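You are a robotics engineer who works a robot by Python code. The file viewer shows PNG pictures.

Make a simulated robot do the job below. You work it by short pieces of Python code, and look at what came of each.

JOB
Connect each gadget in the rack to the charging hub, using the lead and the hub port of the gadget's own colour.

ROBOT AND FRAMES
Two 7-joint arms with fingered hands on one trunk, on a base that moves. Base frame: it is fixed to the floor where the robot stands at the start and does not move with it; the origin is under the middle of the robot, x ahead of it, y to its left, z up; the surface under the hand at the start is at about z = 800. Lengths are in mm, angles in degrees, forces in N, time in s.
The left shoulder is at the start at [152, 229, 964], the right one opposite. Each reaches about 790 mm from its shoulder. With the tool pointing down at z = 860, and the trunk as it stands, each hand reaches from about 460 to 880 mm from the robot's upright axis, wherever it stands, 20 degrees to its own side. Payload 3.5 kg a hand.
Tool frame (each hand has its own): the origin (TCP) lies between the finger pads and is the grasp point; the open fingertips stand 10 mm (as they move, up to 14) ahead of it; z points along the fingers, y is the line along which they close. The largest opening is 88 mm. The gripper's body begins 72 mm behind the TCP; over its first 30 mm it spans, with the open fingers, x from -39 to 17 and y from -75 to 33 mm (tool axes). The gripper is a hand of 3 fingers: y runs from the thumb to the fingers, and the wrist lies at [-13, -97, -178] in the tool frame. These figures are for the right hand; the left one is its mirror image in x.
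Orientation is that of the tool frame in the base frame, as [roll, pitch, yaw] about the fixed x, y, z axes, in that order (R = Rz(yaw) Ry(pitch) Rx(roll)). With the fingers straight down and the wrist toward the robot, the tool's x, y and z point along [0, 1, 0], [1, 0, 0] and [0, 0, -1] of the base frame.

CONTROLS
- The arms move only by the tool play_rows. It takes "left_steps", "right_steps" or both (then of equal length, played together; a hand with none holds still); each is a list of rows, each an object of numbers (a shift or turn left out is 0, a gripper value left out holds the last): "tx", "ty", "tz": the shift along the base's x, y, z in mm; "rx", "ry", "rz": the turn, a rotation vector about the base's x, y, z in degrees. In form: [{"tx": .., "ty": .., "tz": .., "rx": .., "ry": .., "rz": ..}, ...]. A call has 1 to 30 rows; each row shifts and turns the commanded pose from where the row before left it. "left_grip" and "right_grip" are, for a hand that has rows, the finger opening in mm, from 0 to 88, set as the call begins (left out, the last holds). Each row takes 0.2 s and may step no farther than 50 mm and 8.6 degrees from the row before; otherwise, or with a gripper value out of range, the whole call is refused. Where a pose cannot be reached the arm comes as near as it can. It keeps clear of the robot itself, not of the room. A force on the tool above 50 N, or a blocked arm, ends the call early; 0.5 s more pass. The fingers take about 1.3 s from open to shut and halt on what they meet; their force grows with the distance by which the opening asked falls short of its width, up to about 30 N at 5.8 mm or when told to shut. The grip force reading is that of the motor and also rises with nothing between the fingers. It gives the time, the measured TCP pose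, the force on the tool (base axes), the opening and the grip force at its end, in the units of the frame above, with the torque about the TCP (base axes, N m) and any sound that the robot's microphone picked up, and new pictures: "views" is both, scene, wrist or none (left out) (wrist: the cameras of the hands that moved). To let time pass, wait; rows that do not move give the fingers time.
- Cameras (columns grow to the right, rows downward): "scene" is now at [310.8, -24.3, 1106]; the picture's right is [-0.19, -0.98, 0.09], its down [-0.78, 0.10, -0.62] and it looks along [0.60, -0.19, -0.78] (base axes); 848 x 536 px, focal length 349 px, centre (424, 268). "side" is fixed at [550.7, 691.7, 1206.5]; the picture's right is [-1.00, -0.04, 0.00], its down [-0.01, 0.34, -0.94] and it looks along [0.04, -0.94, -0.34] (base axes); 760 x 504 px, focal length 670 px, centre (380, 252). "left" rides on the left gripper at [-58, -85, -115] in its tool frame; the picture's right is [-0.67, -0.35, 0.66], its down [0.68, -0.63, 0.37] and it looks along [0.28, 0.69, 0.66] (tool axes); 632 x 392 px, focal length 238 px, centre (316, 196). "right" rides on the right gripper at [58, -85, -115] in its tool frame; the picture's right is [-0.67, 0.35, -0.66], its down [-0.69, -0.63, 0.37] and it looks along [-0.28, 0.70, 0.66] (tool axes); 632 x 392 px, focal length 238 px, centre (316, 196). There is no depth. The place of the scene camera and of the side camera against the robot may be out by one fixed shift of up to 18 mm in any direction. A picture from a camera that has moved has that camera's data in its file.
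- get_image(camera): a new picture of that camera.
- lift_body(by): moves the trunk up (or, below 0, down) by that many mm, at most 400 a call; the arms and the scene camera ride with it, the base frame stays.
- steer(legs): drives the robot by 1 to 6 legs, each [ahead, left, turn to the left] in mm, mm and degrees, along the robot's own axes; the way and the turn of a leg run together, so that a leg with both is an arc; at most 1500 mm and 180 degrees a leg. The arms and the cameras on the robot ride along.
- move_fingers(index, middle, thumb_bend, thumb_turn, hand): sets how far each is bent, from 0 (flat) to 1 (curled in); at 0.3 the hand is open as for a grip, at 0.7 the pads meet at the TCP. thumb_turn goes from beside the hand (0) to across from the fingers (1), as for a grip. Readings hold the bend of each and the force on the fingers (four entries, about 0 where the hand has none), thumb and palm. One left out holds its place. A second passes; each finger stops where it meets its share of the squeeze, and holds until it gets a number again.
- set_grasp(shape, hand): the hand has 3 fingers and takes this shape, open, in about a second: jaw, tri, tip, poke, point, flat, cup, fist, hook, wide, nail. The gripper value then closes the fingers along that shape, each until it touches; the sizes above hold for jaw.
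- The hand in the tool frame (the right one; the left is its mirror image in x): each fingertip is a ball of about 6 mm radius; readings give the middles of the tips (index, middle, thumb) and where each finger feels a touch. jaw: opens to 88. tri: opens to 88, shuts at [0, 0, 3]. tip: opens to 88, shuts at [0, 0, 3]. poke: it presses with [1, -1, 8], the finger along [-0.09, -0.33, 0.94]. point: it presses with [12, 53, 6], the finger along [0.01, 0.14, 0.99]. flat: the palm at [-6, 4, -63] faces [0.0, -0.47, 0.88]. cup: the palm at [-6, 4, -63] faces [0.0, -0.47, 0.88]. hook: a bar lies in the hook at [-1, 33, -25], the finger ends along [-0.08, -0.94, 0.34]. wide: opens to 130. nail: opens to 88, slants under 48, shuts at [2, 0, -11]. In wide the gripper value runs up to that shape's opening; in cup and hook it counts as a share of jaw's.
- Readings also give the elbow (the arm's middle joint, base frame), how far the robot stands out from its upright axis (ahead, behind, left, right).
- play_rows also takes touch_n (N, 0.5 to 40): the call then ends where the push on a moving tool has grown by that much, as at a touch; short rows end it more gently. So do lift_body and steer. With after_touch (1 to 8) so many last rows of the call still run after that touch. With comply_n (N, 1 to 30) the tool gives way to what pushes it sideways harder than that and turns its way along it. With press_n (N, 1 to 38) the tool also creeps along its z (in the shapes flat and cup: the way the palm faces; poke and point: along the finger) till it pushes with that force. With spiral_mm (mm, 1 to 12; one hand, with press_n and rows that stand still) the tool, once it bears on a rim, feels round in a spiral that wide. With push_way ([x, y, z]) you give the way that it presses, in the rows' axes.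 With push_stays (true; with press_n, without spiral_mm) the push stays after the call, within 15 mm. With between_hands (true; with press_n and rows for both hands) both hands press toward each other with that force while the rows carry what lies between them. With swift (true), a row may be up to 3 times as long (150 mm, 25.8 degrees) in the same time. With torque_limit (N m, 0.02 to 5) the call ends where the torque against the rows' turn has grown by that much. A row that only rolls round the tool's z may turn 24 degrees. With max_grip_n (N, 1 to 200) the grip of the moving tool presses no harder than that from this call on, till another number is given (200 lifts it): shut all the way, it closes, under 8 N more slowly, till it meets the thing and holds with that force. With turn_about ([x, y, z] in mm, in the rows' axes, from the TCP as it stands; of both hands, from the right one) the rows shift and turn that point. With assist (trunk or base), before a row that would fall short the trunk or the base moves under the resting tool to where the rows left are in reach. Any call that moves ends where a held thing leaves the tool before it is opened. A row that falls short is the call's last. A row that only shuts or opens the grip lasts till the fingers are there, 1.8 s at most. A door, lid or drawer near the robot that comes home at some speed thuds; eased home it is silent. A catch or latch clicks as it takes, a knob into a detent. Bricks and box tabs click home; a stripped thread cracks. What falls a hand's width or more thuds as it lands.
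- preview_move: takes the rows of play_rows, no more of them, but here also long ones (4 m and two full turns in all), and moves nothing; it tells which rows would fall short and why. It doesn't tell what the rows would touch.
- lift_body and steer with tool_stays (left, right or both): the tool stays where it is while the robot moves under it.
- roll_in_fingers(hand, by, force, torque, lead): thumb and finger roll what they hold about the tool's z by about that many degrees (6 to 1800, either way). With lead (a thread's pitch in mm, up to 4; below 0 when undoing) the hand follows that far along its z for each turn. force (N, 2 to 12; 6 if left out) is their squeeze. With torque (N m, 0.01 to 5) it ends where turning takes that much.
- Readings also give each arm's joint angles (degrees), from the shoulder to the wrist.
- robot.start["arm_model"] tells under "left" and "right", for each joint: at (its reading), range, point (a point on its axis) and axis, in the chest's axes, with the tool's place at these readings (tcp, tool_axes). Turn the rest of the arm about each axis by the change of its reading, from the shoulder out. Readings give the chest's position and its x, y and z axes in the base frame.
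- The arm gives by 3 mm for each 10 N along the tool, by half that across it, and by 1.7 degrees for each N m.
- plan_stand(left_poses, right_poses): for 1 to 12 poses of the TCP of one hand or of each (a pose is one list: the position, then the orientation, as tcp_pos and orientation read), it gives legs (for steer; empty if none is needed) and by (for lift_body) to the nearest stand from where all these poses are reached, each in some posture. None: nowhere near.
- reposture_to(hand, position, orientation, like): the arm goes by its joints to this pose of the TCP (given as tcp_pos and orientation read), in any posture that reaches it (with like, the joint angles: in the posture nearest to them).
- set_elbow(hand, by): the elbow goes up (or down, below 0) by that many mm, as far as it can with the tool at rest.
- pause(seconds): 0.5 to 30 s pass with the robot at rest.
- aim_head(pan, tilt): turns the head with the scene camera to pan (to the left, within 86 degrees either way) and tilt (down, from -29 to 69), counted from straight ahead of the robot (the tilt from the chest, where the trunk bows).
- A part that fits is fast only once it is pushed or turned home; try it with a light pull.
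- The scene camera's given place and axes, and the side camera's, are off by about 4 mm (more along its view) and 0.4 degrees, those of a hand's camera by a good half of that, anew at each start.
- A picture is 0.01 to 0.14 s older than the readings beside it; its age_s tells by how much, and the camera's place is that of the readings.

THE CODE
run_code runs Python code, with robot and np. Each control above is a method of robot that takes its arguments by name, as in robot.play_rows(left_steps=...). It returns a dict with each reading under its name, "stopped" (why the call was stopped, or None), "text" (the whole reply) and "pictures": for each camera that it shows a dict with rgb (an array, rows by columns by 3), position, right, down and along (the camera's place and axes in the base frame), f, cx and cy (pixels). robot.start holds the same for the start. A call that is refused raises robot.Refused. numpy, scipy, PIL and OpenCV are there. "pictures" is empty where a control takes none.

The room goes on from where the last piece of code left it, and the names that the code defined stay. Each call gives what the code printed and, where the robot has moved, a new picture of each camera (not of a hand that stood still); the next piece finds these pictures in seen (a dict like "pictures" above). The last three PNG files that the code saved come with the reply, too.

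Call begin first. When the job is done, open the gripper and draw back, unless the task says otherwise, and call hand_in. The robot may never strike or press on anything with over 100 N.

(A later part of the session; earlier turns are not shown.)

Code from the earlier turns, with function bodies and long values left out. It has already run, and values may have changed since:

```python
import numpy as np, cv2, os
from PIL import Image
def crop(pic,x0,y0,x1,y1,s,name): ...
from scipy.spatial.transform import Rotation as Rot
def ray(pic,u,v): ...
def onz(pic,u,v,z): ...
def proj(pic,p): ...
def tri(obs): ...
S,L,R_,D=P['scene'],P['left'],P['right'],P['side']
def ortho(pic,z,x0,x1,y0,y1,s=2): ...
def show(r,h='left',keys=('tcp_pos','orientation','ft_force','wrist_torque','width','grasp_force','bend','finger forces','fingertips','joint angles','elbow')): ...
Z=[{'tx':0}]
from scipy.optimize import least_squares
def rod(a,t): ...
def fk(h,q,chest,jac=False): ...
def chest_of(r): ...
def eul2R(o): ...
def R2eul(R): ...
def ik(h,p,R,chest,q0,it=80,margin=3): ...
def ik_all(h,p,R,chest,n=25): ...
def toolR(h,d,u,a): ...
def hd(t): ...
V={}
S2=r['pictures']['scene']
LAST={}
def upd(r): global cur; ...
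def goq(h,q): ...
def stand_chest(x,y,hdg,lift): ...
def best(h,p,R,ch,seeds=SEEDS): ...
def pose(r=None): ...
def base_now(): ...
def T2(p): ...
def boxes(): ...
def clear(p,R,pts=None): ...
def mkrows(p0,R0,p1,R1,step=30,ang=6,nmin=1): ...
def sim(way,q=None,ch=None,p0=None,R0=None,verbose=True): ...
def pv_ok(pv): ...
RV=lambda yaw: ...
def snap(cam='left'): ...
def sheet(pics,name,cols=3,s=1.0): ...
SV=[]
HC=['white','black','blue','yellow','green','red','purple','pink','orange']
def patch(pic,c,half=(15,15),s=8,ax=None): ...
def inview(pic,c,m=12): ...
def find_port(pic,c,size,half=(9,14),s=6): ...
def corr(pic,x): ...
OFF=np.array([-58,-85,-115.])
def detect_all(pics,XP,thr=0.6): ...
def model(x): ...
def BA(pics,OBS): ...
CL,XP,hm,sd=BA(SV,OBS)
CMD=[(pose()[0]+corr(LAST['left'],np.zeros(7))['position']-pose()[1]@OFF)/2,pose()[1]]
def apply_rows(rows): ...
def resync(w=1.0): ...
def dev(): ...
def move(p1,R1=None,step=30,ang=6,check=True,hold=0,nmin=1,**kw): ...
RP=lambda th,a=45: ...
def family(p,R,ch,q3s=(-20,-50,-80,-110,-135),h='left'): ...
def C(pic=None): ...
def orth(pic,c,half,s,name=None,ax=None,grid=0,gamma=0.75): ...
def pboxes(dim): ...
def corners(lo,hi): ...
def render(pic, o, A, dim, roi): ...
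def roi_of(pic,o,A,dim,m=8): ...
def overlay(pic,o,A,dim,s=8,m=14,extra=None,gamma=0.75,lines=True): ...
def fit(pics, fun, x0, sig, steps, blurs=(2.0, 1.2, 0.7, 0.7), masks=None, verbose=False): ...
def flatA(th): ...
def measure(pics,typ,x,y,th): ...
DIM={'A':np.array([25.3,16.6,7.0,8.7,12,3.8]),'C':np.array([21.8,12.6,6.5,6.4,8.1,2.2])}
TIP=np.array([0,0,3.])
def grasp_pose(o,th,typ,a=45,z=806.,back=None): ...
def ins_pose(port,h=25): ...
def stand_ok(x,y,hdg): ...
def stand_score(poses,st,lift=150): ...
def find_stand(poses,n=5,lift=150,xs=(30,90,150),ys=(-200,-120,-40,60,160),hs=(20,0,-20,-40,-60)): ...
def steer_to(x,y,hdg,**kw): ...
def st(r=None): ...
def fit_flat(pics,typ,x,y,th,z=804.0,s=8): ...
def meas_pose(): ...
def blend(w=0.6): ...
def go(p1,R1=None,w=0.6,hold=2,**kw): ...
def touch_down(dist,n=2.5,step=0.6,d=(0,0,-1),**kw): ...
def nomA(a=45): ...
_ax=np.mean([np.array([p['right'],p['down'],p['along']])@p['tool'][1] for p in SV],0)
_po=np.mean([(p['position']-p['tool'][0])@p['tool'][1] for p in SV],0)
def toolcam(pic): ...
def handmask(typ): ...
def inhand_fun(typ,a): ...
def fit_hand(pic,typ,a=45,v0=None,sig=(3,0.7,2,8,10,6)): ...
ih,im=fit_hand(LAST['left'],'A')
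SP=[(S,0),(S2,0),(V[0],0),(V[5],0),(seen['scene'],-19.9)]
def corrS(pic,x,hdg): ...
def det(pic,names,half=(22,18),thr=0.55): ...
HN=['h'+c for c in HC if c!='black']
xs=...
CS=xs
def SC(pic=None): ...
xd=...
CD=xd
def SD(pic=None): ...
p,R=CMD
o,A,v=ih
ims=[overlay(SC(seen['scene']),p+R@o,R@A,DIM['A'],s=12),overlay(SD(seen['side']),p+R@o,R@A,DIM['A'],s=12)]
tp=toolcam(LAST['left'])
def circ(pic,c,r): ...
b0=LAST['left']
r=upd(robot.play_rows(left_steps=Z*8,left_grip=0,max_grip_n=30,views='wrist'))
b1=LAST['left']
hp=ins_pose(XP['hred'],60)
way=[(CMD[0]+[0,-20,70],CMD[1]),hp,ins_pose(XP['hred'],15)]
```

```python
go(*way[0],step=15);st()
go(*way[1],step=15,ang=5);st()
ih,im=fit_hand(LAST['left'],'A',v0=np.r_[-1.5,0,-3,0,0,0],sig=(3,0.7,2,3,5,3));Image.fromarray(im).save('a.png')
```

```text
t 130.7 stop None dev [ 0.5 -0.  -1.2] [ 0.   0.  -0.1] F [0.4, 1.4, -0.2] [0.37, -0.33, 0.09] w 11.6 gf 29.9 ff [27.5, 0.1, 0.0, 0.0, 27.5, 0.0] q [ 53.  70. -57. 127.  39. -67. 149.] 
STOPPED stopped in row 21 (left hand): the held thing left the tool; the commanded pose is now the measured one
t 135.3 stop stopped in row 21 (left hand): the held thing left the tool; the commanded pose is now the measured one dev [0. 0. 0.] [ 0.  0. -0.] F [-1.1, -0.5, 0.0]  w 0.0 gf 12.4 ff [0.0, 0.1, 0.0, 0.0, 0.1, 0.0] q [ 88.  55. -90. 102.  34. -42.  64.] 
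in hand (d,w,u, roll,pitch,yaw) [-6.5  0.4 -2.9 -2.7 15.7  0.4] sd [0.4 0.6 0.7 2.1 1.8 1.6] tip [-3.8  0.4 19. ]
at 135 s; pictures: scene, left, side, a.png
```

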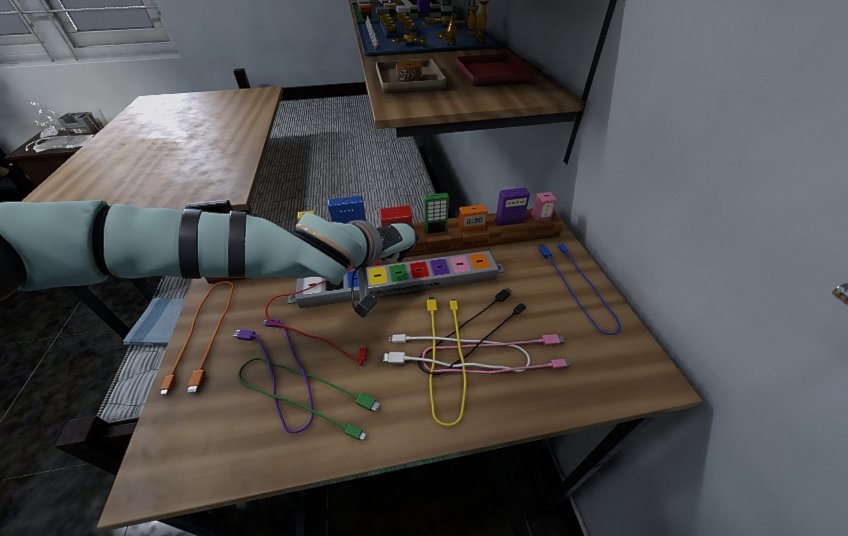

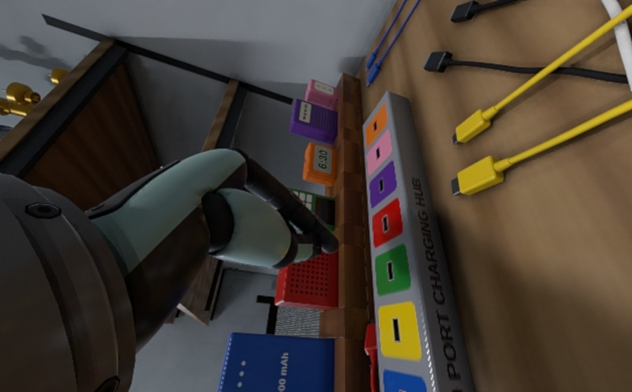

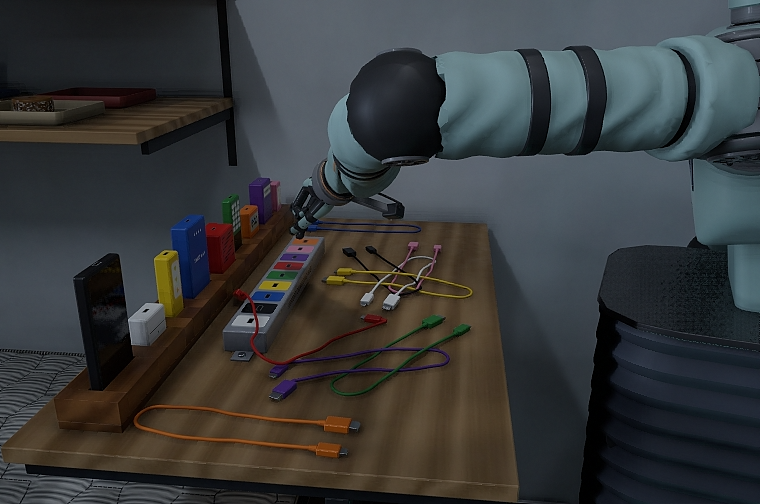

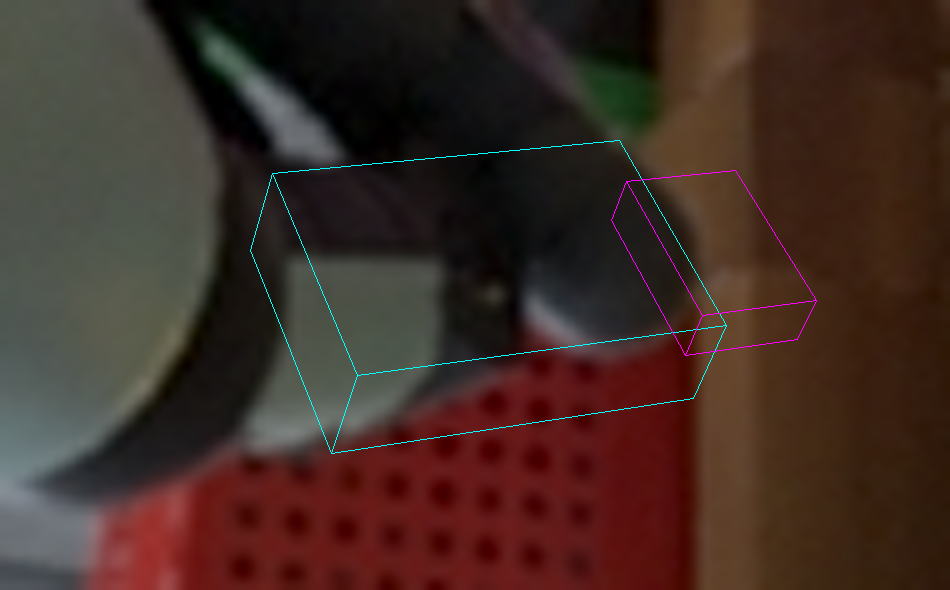

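```python
MISHAPS=['red big plug slipped from the pinch and fell ~9 cm behind the hub (t=135)']
go(CMD[0]+[-30,20,60],left_grip=18)
print(cur['left_fingertips'],LAST['scene']['position'],seen['scene']['position'])
cam=seen['scene']['position']
# fingers seen along tool x from the head camera
Rv=RP(-90,80)
for th,a in [(-110,80),(-110,60),(-150,45)]:
    print(th,a);print(sim([(np.array([560,-230,1080.]),RP(th,a)),(np.array([440,-240,1150.]),RP(th,a))]))
```

```text
[[-0.1, 13.7, 3.0], [7.7, -3.2, -39.7], [0.4, -15.9, 2.7]] [ 265.4 -173.2 1314.7] [ 265.6 -170.3 1315. ]
-110 80
   [ 560. -230. 1080.] q [ 55.  69. -42. 128.  46. -25. 132.] err 0.1 elb [ 487.  251. 1061.] (136.0, 'hub', 'h11')
   [ 440. -240. 1150.] q [  48.    2.    0.  141.   84. -116.  124.] err 28.9 elb [424.  -7. 894.] (18.8, 'table', 'upper')
(array([  48.5,    2.4,    0.1,  141. ,   84.3, -115.5,  124.4]), np.float64(28.866114397985996), (18.8, 'table', 'upper'))
-110 60
   [ 560. -230. 1080.] q [ 84.  77. -65. 129.  63. -35. 128.] err 0.0 elb [ 500.  240. 1166.] (138.3, 'hub', 'h11')
   [ 440. -240. 1150.] q [  63.    5.   -2.  141.  114. -161.  160.] err 11.8 elb [470. -35. 956.] (79.2, 'table', 'upper')
(array([  63.3,    4.8,   -2.1,  141. ,  114.4, -161. ,  160.2]), np.float64(11.770737681310903), (79.2, 'table', 'upper'))
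-150 45
   [ 560. -230. 1080.] q [102.  69. -81. 102. 155. -48.  23.] err 0.1 elb [ 519.  187. 1207.] (143.5, 'hub', 'h11')
   [ 440. -240. 1150.] q [120.  74. -85. 122. 146. -38.  46.] err 0.1 elb [ 488.  198. 1272.] (143.5, 'hub', 'h11')
(array([120.2,  74.4, -85.5, 122.2, 145.6, -37.9,  46. ]), np.float64(0.09182860773955982), (143.5, 'hub', 'h11'))
at 137 s; pictures: scene, left, side
```

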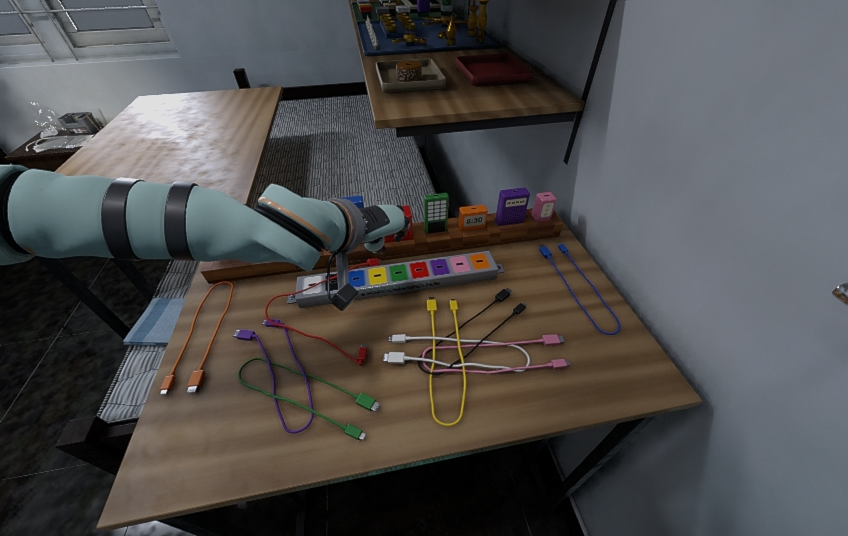

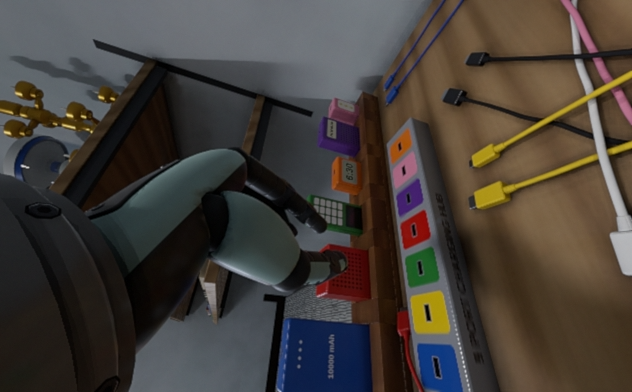

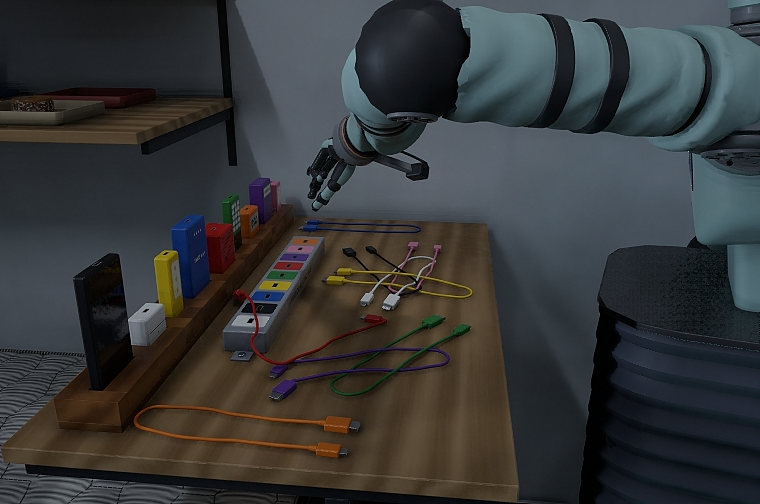

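```python
go(np.array([560,-230,1080.]),RP(-150,45));go(np.array([450,-240,1160.]),RP(-150,45));st()
upd(robot.aim_head(pan=0,tilt=35))
ims=[]
for sh in ('tip','nail'):
    upd(robot.set_grasp(shape=sh,hand='left'))
    for g in (16,):
        upd(robot.play_rows(left_steps=Z*8,left_grip=g));print(sh,cur['left_fingertips'])
        pic=SC(snap('scene'));p,R=CMD
        im,_=patch(pic,p+R@[0,0,-10],(30,45),9,(-R[:,2],-R[:,1]));ims.append(((im/255.)**0.55*255).astype(np.uint8))
        w=snap();ims.append(cv2.resize(((w['rgb'][190:300,250:380]/255.)**0.55*255).astype(np.uint8),None,fx=5,fy=5,interpolation=cv2.INTER_CUBIC))
sheet(ims,'a.png',2)
upd(robot.set_grasp(shape='tip',hand='left'))
```

```text
t 142.2 stop None dev [ 1.7 -0.6 -1.2] [-0.1  0.1 -0. ] F [0.7, -1.0, 0.0] [-0.34, 0.15, 0.46] w 17.0 gf 0.1 ff [0.1, 0.0, 0.0, 0.0, 0.0, 0.0] q [112.  74. -75. 120. 142. -44.  52.] 
tip [[-0.2, 13.0, 2.9], [7.5, -3.5, -39.8], [-0.1, -15.1, 1.9]]
nail [[-1.1, 14.3, -10.1], [7.5, -3.5, -38.0], [-2.4, -15.3, -11.0]]
at 152 s; pictures: scene, left, side, a.png
```

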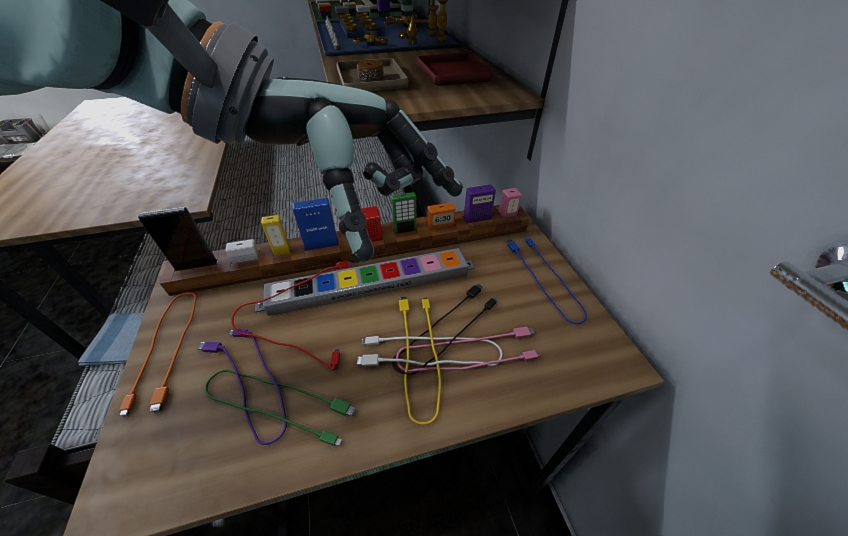

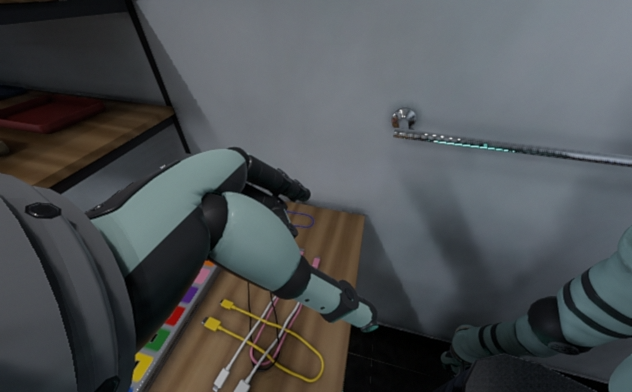

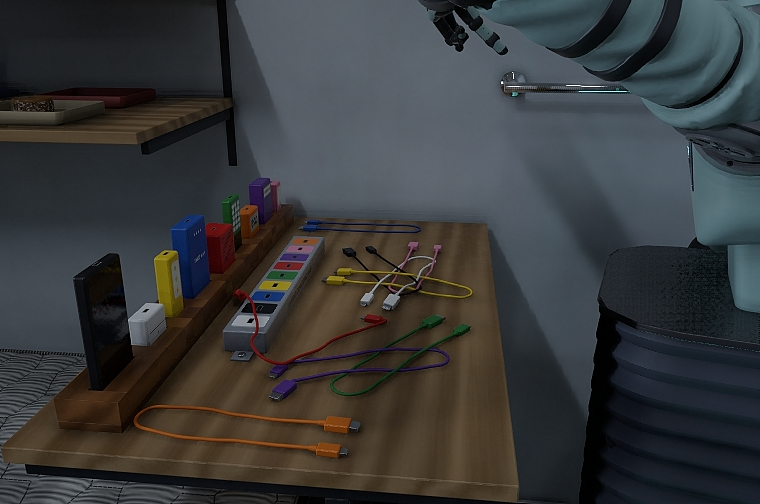

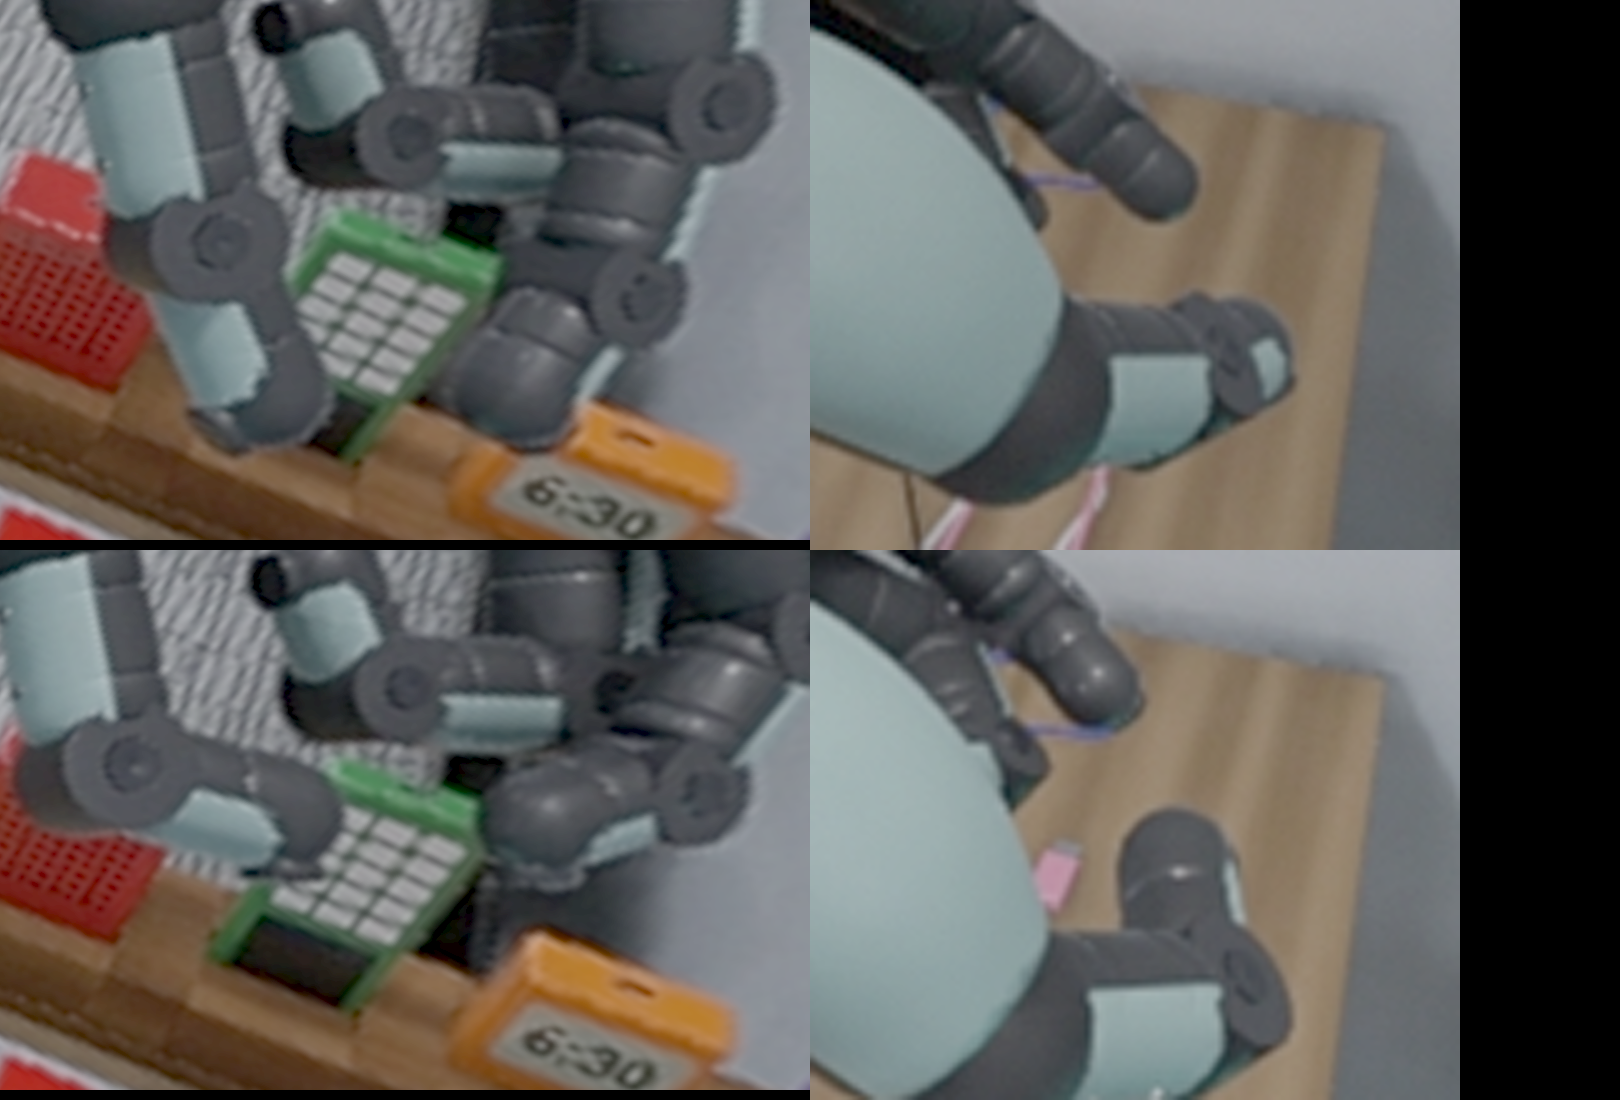

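```python
upd(robot.play_rows(left_steps=Z*5,left_grip=26))
upd(robot.aim_head(pan=8,tilt=42))
way=[(np.array([540,-150,950.]),RP(-130,0)),(np.array([540,-130,870.]),RP(-130,0))]
print(sim(way+[(np.array([470,-115,810.]),RP(-130,0)),(np.array([475,-110,810.]),RP(-130,45))]))
go(*way[0]);A1=C();go(*way[1]);A2=C();st()
orth(A1,[620,-80,804],(200,200),3.5,'a.png',grid=50)
```

```text
[ 540. -150.  950.] q [ 114.   70. -104.  136.   73.  -65.  102.] err 0.0 elb [ 509.  183. 1242.] (153.0, 'table', 'h12')
   [ 540. -130.  870.] q [ 100.   68. -107.  135.   54.  -64.  109.] err 0.0 elb [ 523.  188. 1188.] (73.0, 'table', 'h12')
   [ 470. -115.  810.] q [ 119.   39. -144.  141.   27.  -69.  163.] err 2.1 elb [ 530.   34. 1234.] (13.0, 'table', 'h12')
   [ 475. -110.  810.] q [  68.   80. -101.  127.  -41.  -10.  169.] err 2.1 elb [ 475.  277. 1109.] (9.5, 'table', 'h12')
(array([  67.9,   80.1, -100.9,  127.5,  -41.1,   -9.8,  169. ]), np.float64(2.0598025450253785), (9.5, 'table', 'h12'))
t 160.8 stop None dev [ 0.9  0.1 -1.1] [-0.  -0.   0.1] F [-0.2, 0.2, -0.4] [-0.23, -0.33, -0.59] w 23.3 gf 0.0 ff [0.0, 0.0, 0.0, 0.0, 0.0, 0.1] q [  97.   69. -104.  136.   54.  -66.  108.]
at 161 s; pictures: scene, left, side, a.png
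```

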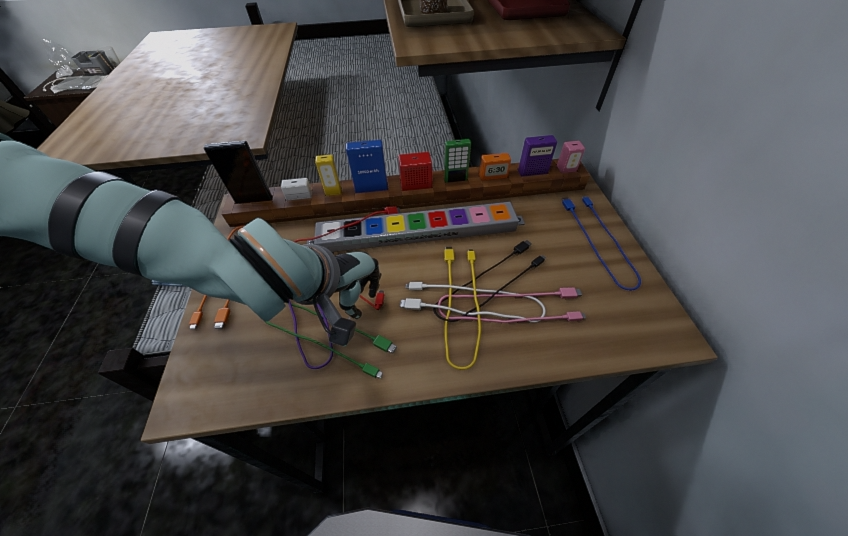

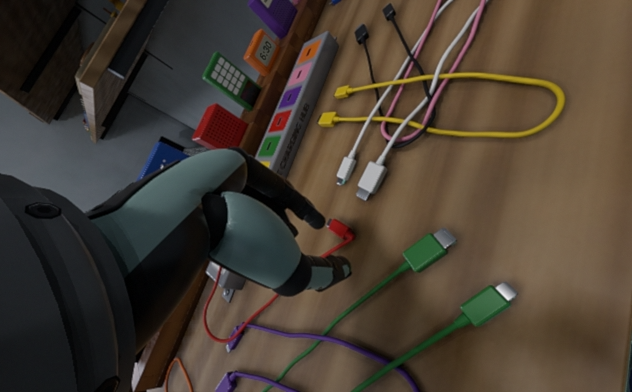

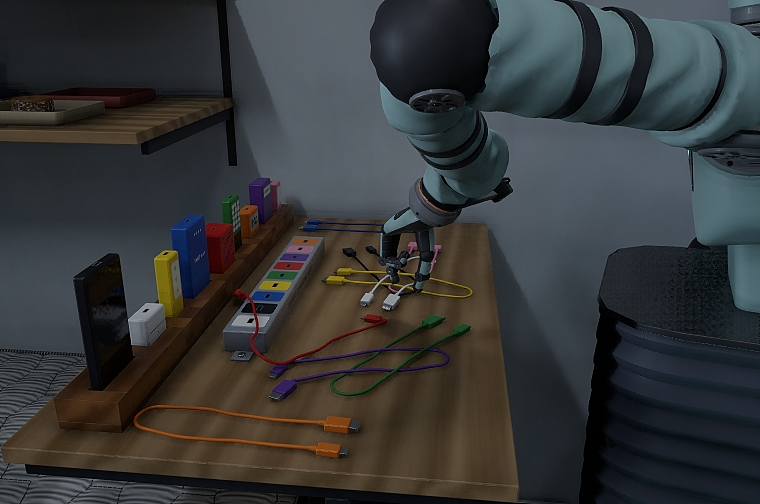

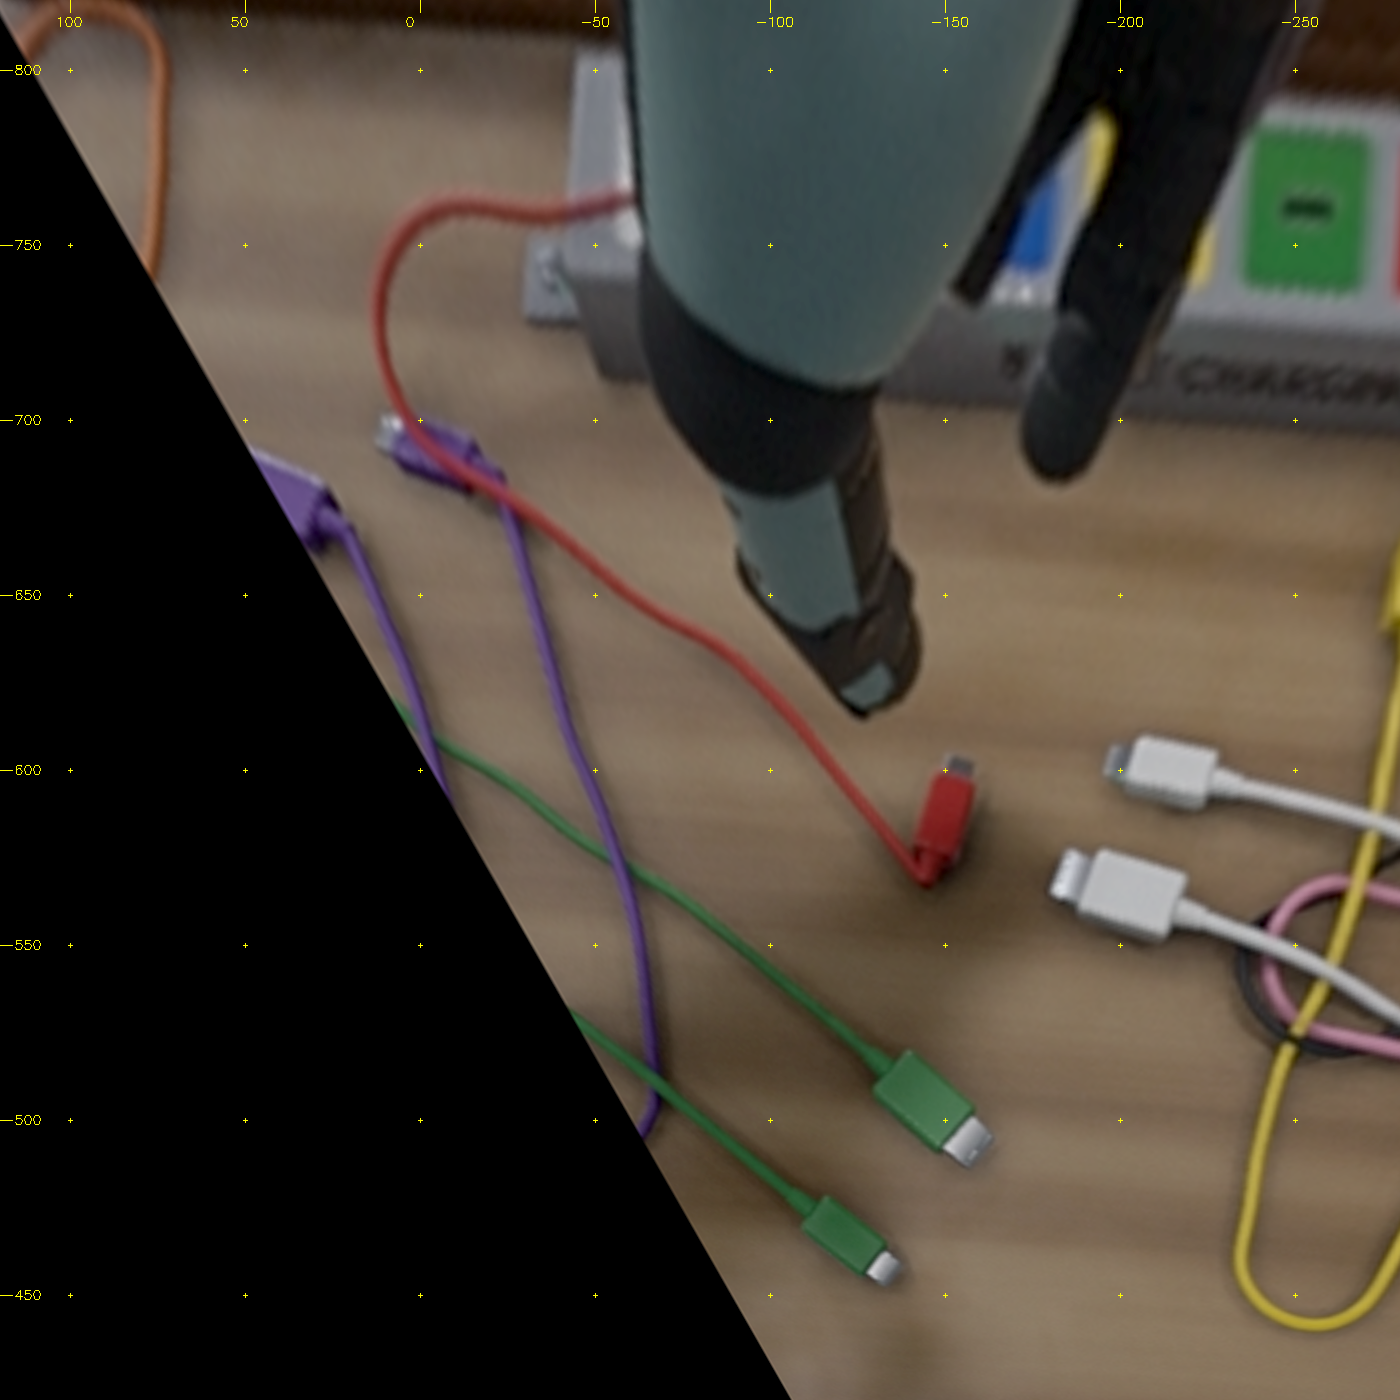

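```python
vA,i1=fit_flat([A2,A1],'A',497,-152,-133,804.5,s=6);vC,i2=fit_flat([A2,A1],'C',461,-128,-127,803.5,s=6);print(vA,vC)
sheet(i1+i2,'a.png',4)
P0=grasp_pose(vC,vC[3],'C',0);P45=grasp_pose(vC,vC[3],'C',45)
print(find_stand([P0,P45]))
print(find_stand([P0,P45,ins_pose(XP['ggreen'])]))
```

```text
[ 497.6 -154.5  802.5 -132.4] [ 461.  -130.6  800.2 -129. ]
[(50, (30, 160, -40)), (48, (30, -40, 0)), (46, (30, 60, -20)), (46, (90, 60, -20)), (44, (90, -40, 0))]
[(-99, (30, -200, -60)), (-99, (30, -120, 20)), (-99, (30, -120, 0)), (-99, (30, -120, -20)), (-99, (30, -120, -40))]
at 161 s; pictures: none, as the robot has not moved
```

View /workdir/runs/start0/a.png

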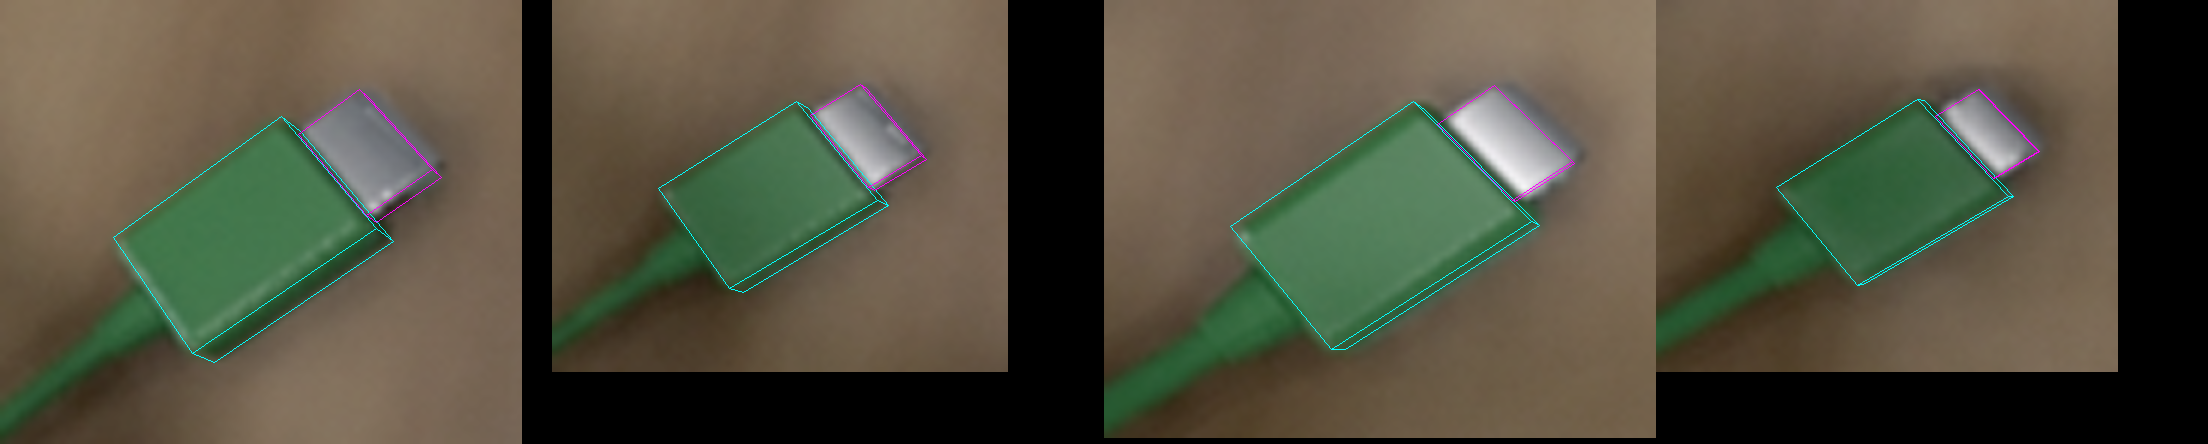

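```python
ZP={'A':804.2,'C':803.7}
def fit_flat(pics,typ,x,y,th,z=None,s=6,sz=0.3):
    n=len(pics);z=ZP[typ] if z is None else z
    fun=lambda v,i:(v[:3]+(v[4+3*(i-1):7+3*(i-1)] if i else 0),flatA(v[3]),DIM[typ])
    v,sd=fit(pics,fun,np.r_[x,y,z,th,np.zeros(3*n-3)],np.r_[5,5,sz,15,[0.8]*(3*n-3)],np.r_[.3,.3,.3,1,[.3]*(3*n-3)],blurs=(3,2,1.2,0.7))
    return v[:4],[overlay(p,*fun(v,i),s=s) for i,p in enumerate(pics)]
def sheet(pics,name,cols=3,s=1.0):
    ims=[cv2.resize(np.asarray(p['rgb'] if isinstance(p,dict) else p),None,fx=s,fy=s,interpolation=cv2.INTER_CUBIC) for p in pics]
    h=max(i.shape[0] for i in ims);w=max(i.shape[1] for i in ims);rows=(len(ims)+cols-1)//cols
    out=np.zeros((rows*h,min(cols,len(ims))*w,3),np.uint8)
    for i,im in enumerate(ims): out[i//cols*h:i//cols*h+im.shape[0],i%cols*w:i%cols*w+im.shape[1]]=im
    k=min(1,1560/max(out.shape[:2]))
    if k<1: out=cv2.resize(out,None,fx=k,fy=k,interpolation=cv2.INTER_AREA)
    Image.fromarray(out).save(name)
go(CMD[0]+[0,0,40]);steer_to(50,50,-20)
upd(robot.aim_head(pan=0,tilt=45))
P0=grasp_pose(vC,vC[3],'C',0)
go(P0[0]-hd(vC[3])*35+[0,0,45],P0[1],w=0.9,left_grip=24);st()
vC,i2=fit_flat([C()],'C',*vC[[0,1,3]]);print(vC)
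P0=grasp_pose(vC,vC[3],'C',0)
go(P0[0]+[0,0,20],P0[1]);go(P0[0]+[0,0,5],P0[1],w=0.4);st()
touch_down(10,step=0.5);st();print(cur['left_tcp_pos'],meas_pose()[0])
sheet(i2+[LAST['left']['rgb'][190:300,260:390].repeat(4,0).repeat(4,1)],'a.png')
```

```text
steer None [50.1, 52.5, -19.6] [468.0, 254.0, 515.0, 372.0]
t 167.0 stop None dev [ 0.6  0.7 -0.4] [ 0.1  0.  -0.1] F [-0.8, -0.4, 0.8] [-0.11, -0.14, -0.19] w 23.1 gf 0.1 ff [0.0, 0.1, 0.0, 0.0, 0.0, 0.1] q [ 101.   42. -100.  117.   64.  -73.  117.] 
[ 460.4 -130.5  803.4 -129.4]
t 168.5 stop None dev [-0.3  0.2 -1.4] [0.1 0.  0.2] F [0.2, -0.6, -0.6] [0.18, -0.41, -0.37] w 23.1 gf 0.1 ff [0.0, 0.0, 0.0, 0.0, 0.0, 0.0] q [  96.   33. -101.  111.   59.  -75.  122.] 
t 170.8 stop stopped in row 9 (left hand): the force on the tool changed by as much as was asked; the commanded pose now lies on the row's line, as far along as the tool got dev [ 0.5 -1.9 -0.5] [0.1 0.  0.2] F [0.8, 0.2, -0.1]  w 25.6 gf 0.1 ff [0.1, 0.1, 0.1, 0.0, 0.4, 0.0] q [  96.   32. -101.  111.   59.  -75.  121.] 
[468.5, -123.6, 810.4] [ 468.6 -123.9  810.9]
at 171 s; pictures: scene, right, left, side, a.png
```

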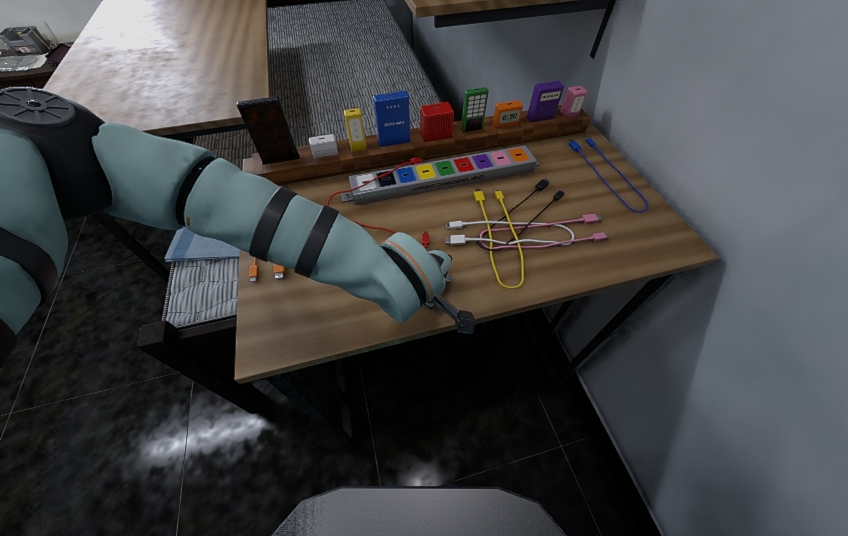

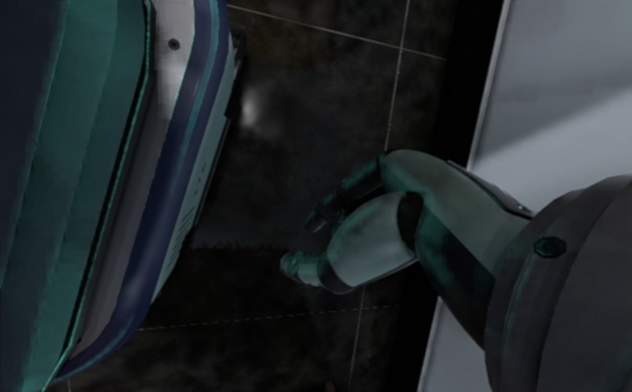

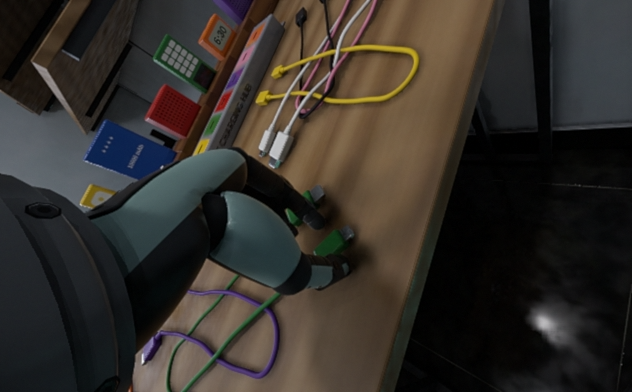

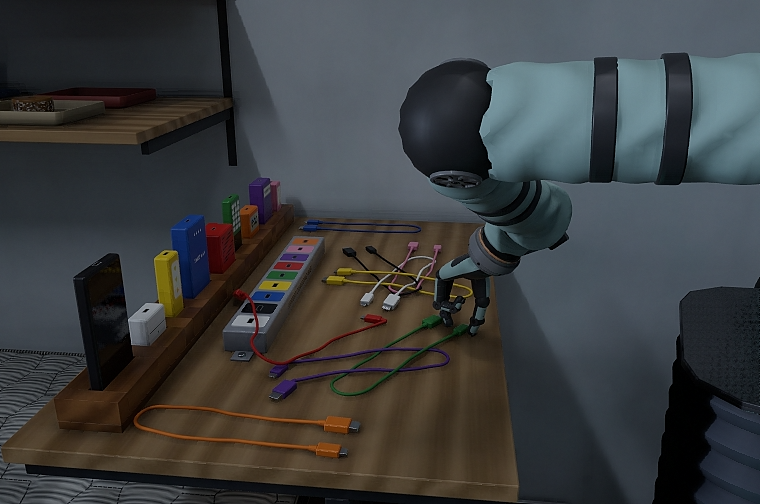

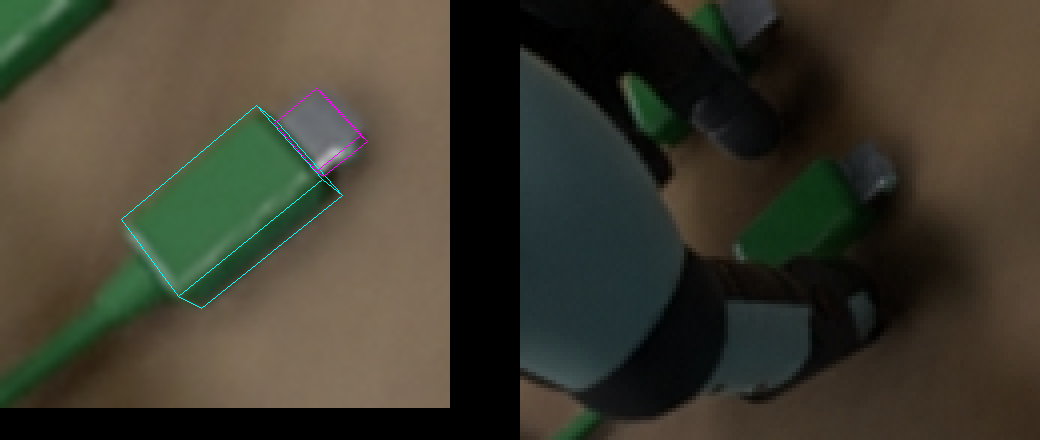

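```python
def zoom(pic=None,s=5,box=(275,195,385,290),g=0.65):
    pic=pic or LAST['left'];x0,y0,x1,y1=box
    return cv2.resize(((pic['rgb'][y0:y1,x0:x1]/255.)**g*255).astype(np.uint8),None,fx=s,fy=s,interpolation=cv2.INTER_CUBIC)
def still(n=5,**kw):
    return upd(robot.play_rows(left_steps=Z*n,views='wrist',**kw))
ims=[]
still(5,press_n=3,push_way=[0,0,-1],push_stays=True);st()
still(8,left_grip=0,max_grip_n=9,press_n=3,push_way=[0,0,-1]);st()
still(5);st();ims.append(zoom());blend(0.8);z0=CMD[0][2];print(CMD[0])
go(CMD[0]+[0,0,6],step=2);st();ims.append(zoom())
still(25);st();ims.append(zoom())
still(25);st();ims.append(zoom());print(cur['left_fingertips'],cur.get('left_touch'))
sheet(ims,'a.png',2)
```

```text
t 172.3 stop None dev [ 0.8 -1.6 -1.5] [ 0.  -0.1  0.2] F [-0.5, 0.4, 3.9] [0.04, -0.05, 2.48] w 20.3 gf 0.1 ff [2.6, 0.1, 0.0, 0.0, 1.4, 0.0] q [  96.   32. -101.  111.   59.  -75.  121.] 
t 174.2 stop None dev [ 1.  -0.5 -1. ] [ 0.  -0.1  0.2] F [0.2, -1.5, 3.3] [-0.19, 0.29, 3.5] w 7.2 gf 9.0 ff [12.1, 0.0, 0.1, 0.0, 9.7, 0.0] q [  96.   32. -101.  111.   59.  -75.  121.] 
t 175.3 stop None dev [ 1.  -0.5 -1. ] [ 0.  -0.1  0.2] F [0.6, -0.4, 3.4] [0.45, -0.63, 2.94] w 7.1 gf 8.4 ff [12.1, 0.0, 0.0, 0.0, 9.8, 0.1] q [  96.   33. -101.  111.   59.  -75.  121.] 
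[ 468.7 -123.   810.7]
t 176.4 stop None dev [ 0.6 -0.1 -0.7] [0.1 0.  0.1] F [-0.6, 1.0, 0.8] [0.15, 0.02, -0.01] w 7.1 gf 8.5 ff [9.3, 0.0, 0.0, 0.0, 9.3, 0.1] q [  96.   33. -101.  111.   60.  -75.  121.] 
t 181.5 stop None dev [ 0.6 -0.2 -0.7] [0.1 0.  0.1] F [0.0, -0.4, -0.5] [0.07, -0.08, -0.16] w 6.7 gf 9.2 ff [8.9, 0.0, 0.0, 0.0, 8.9, 0.0] q [  96.   33. -101.  111.   60.  -75.  121.] 
t 186.6 stop None dev [ 0.6 -0.2 -0.7] [0.1 0.  0.1] F [0.0, 0.2, -0.2] [0.07, 0.01, -0.11] w 6.7 gf 9.3 ff [8.9, 0.0, 0.0, 0.1, 8.9, 0.0] q [  96.   33. -101.  111.   60.  -75.  121.] 
[[0.2, 10.3, 2.7], [7.7, -1.5, -49.0], [0.3, -11.3, 3.0]] [[0.1, 6.3, 3.3], None, [0.0, -7.0, 3.0]]
at 187 s; pictures: scene, left, side, a.png
```

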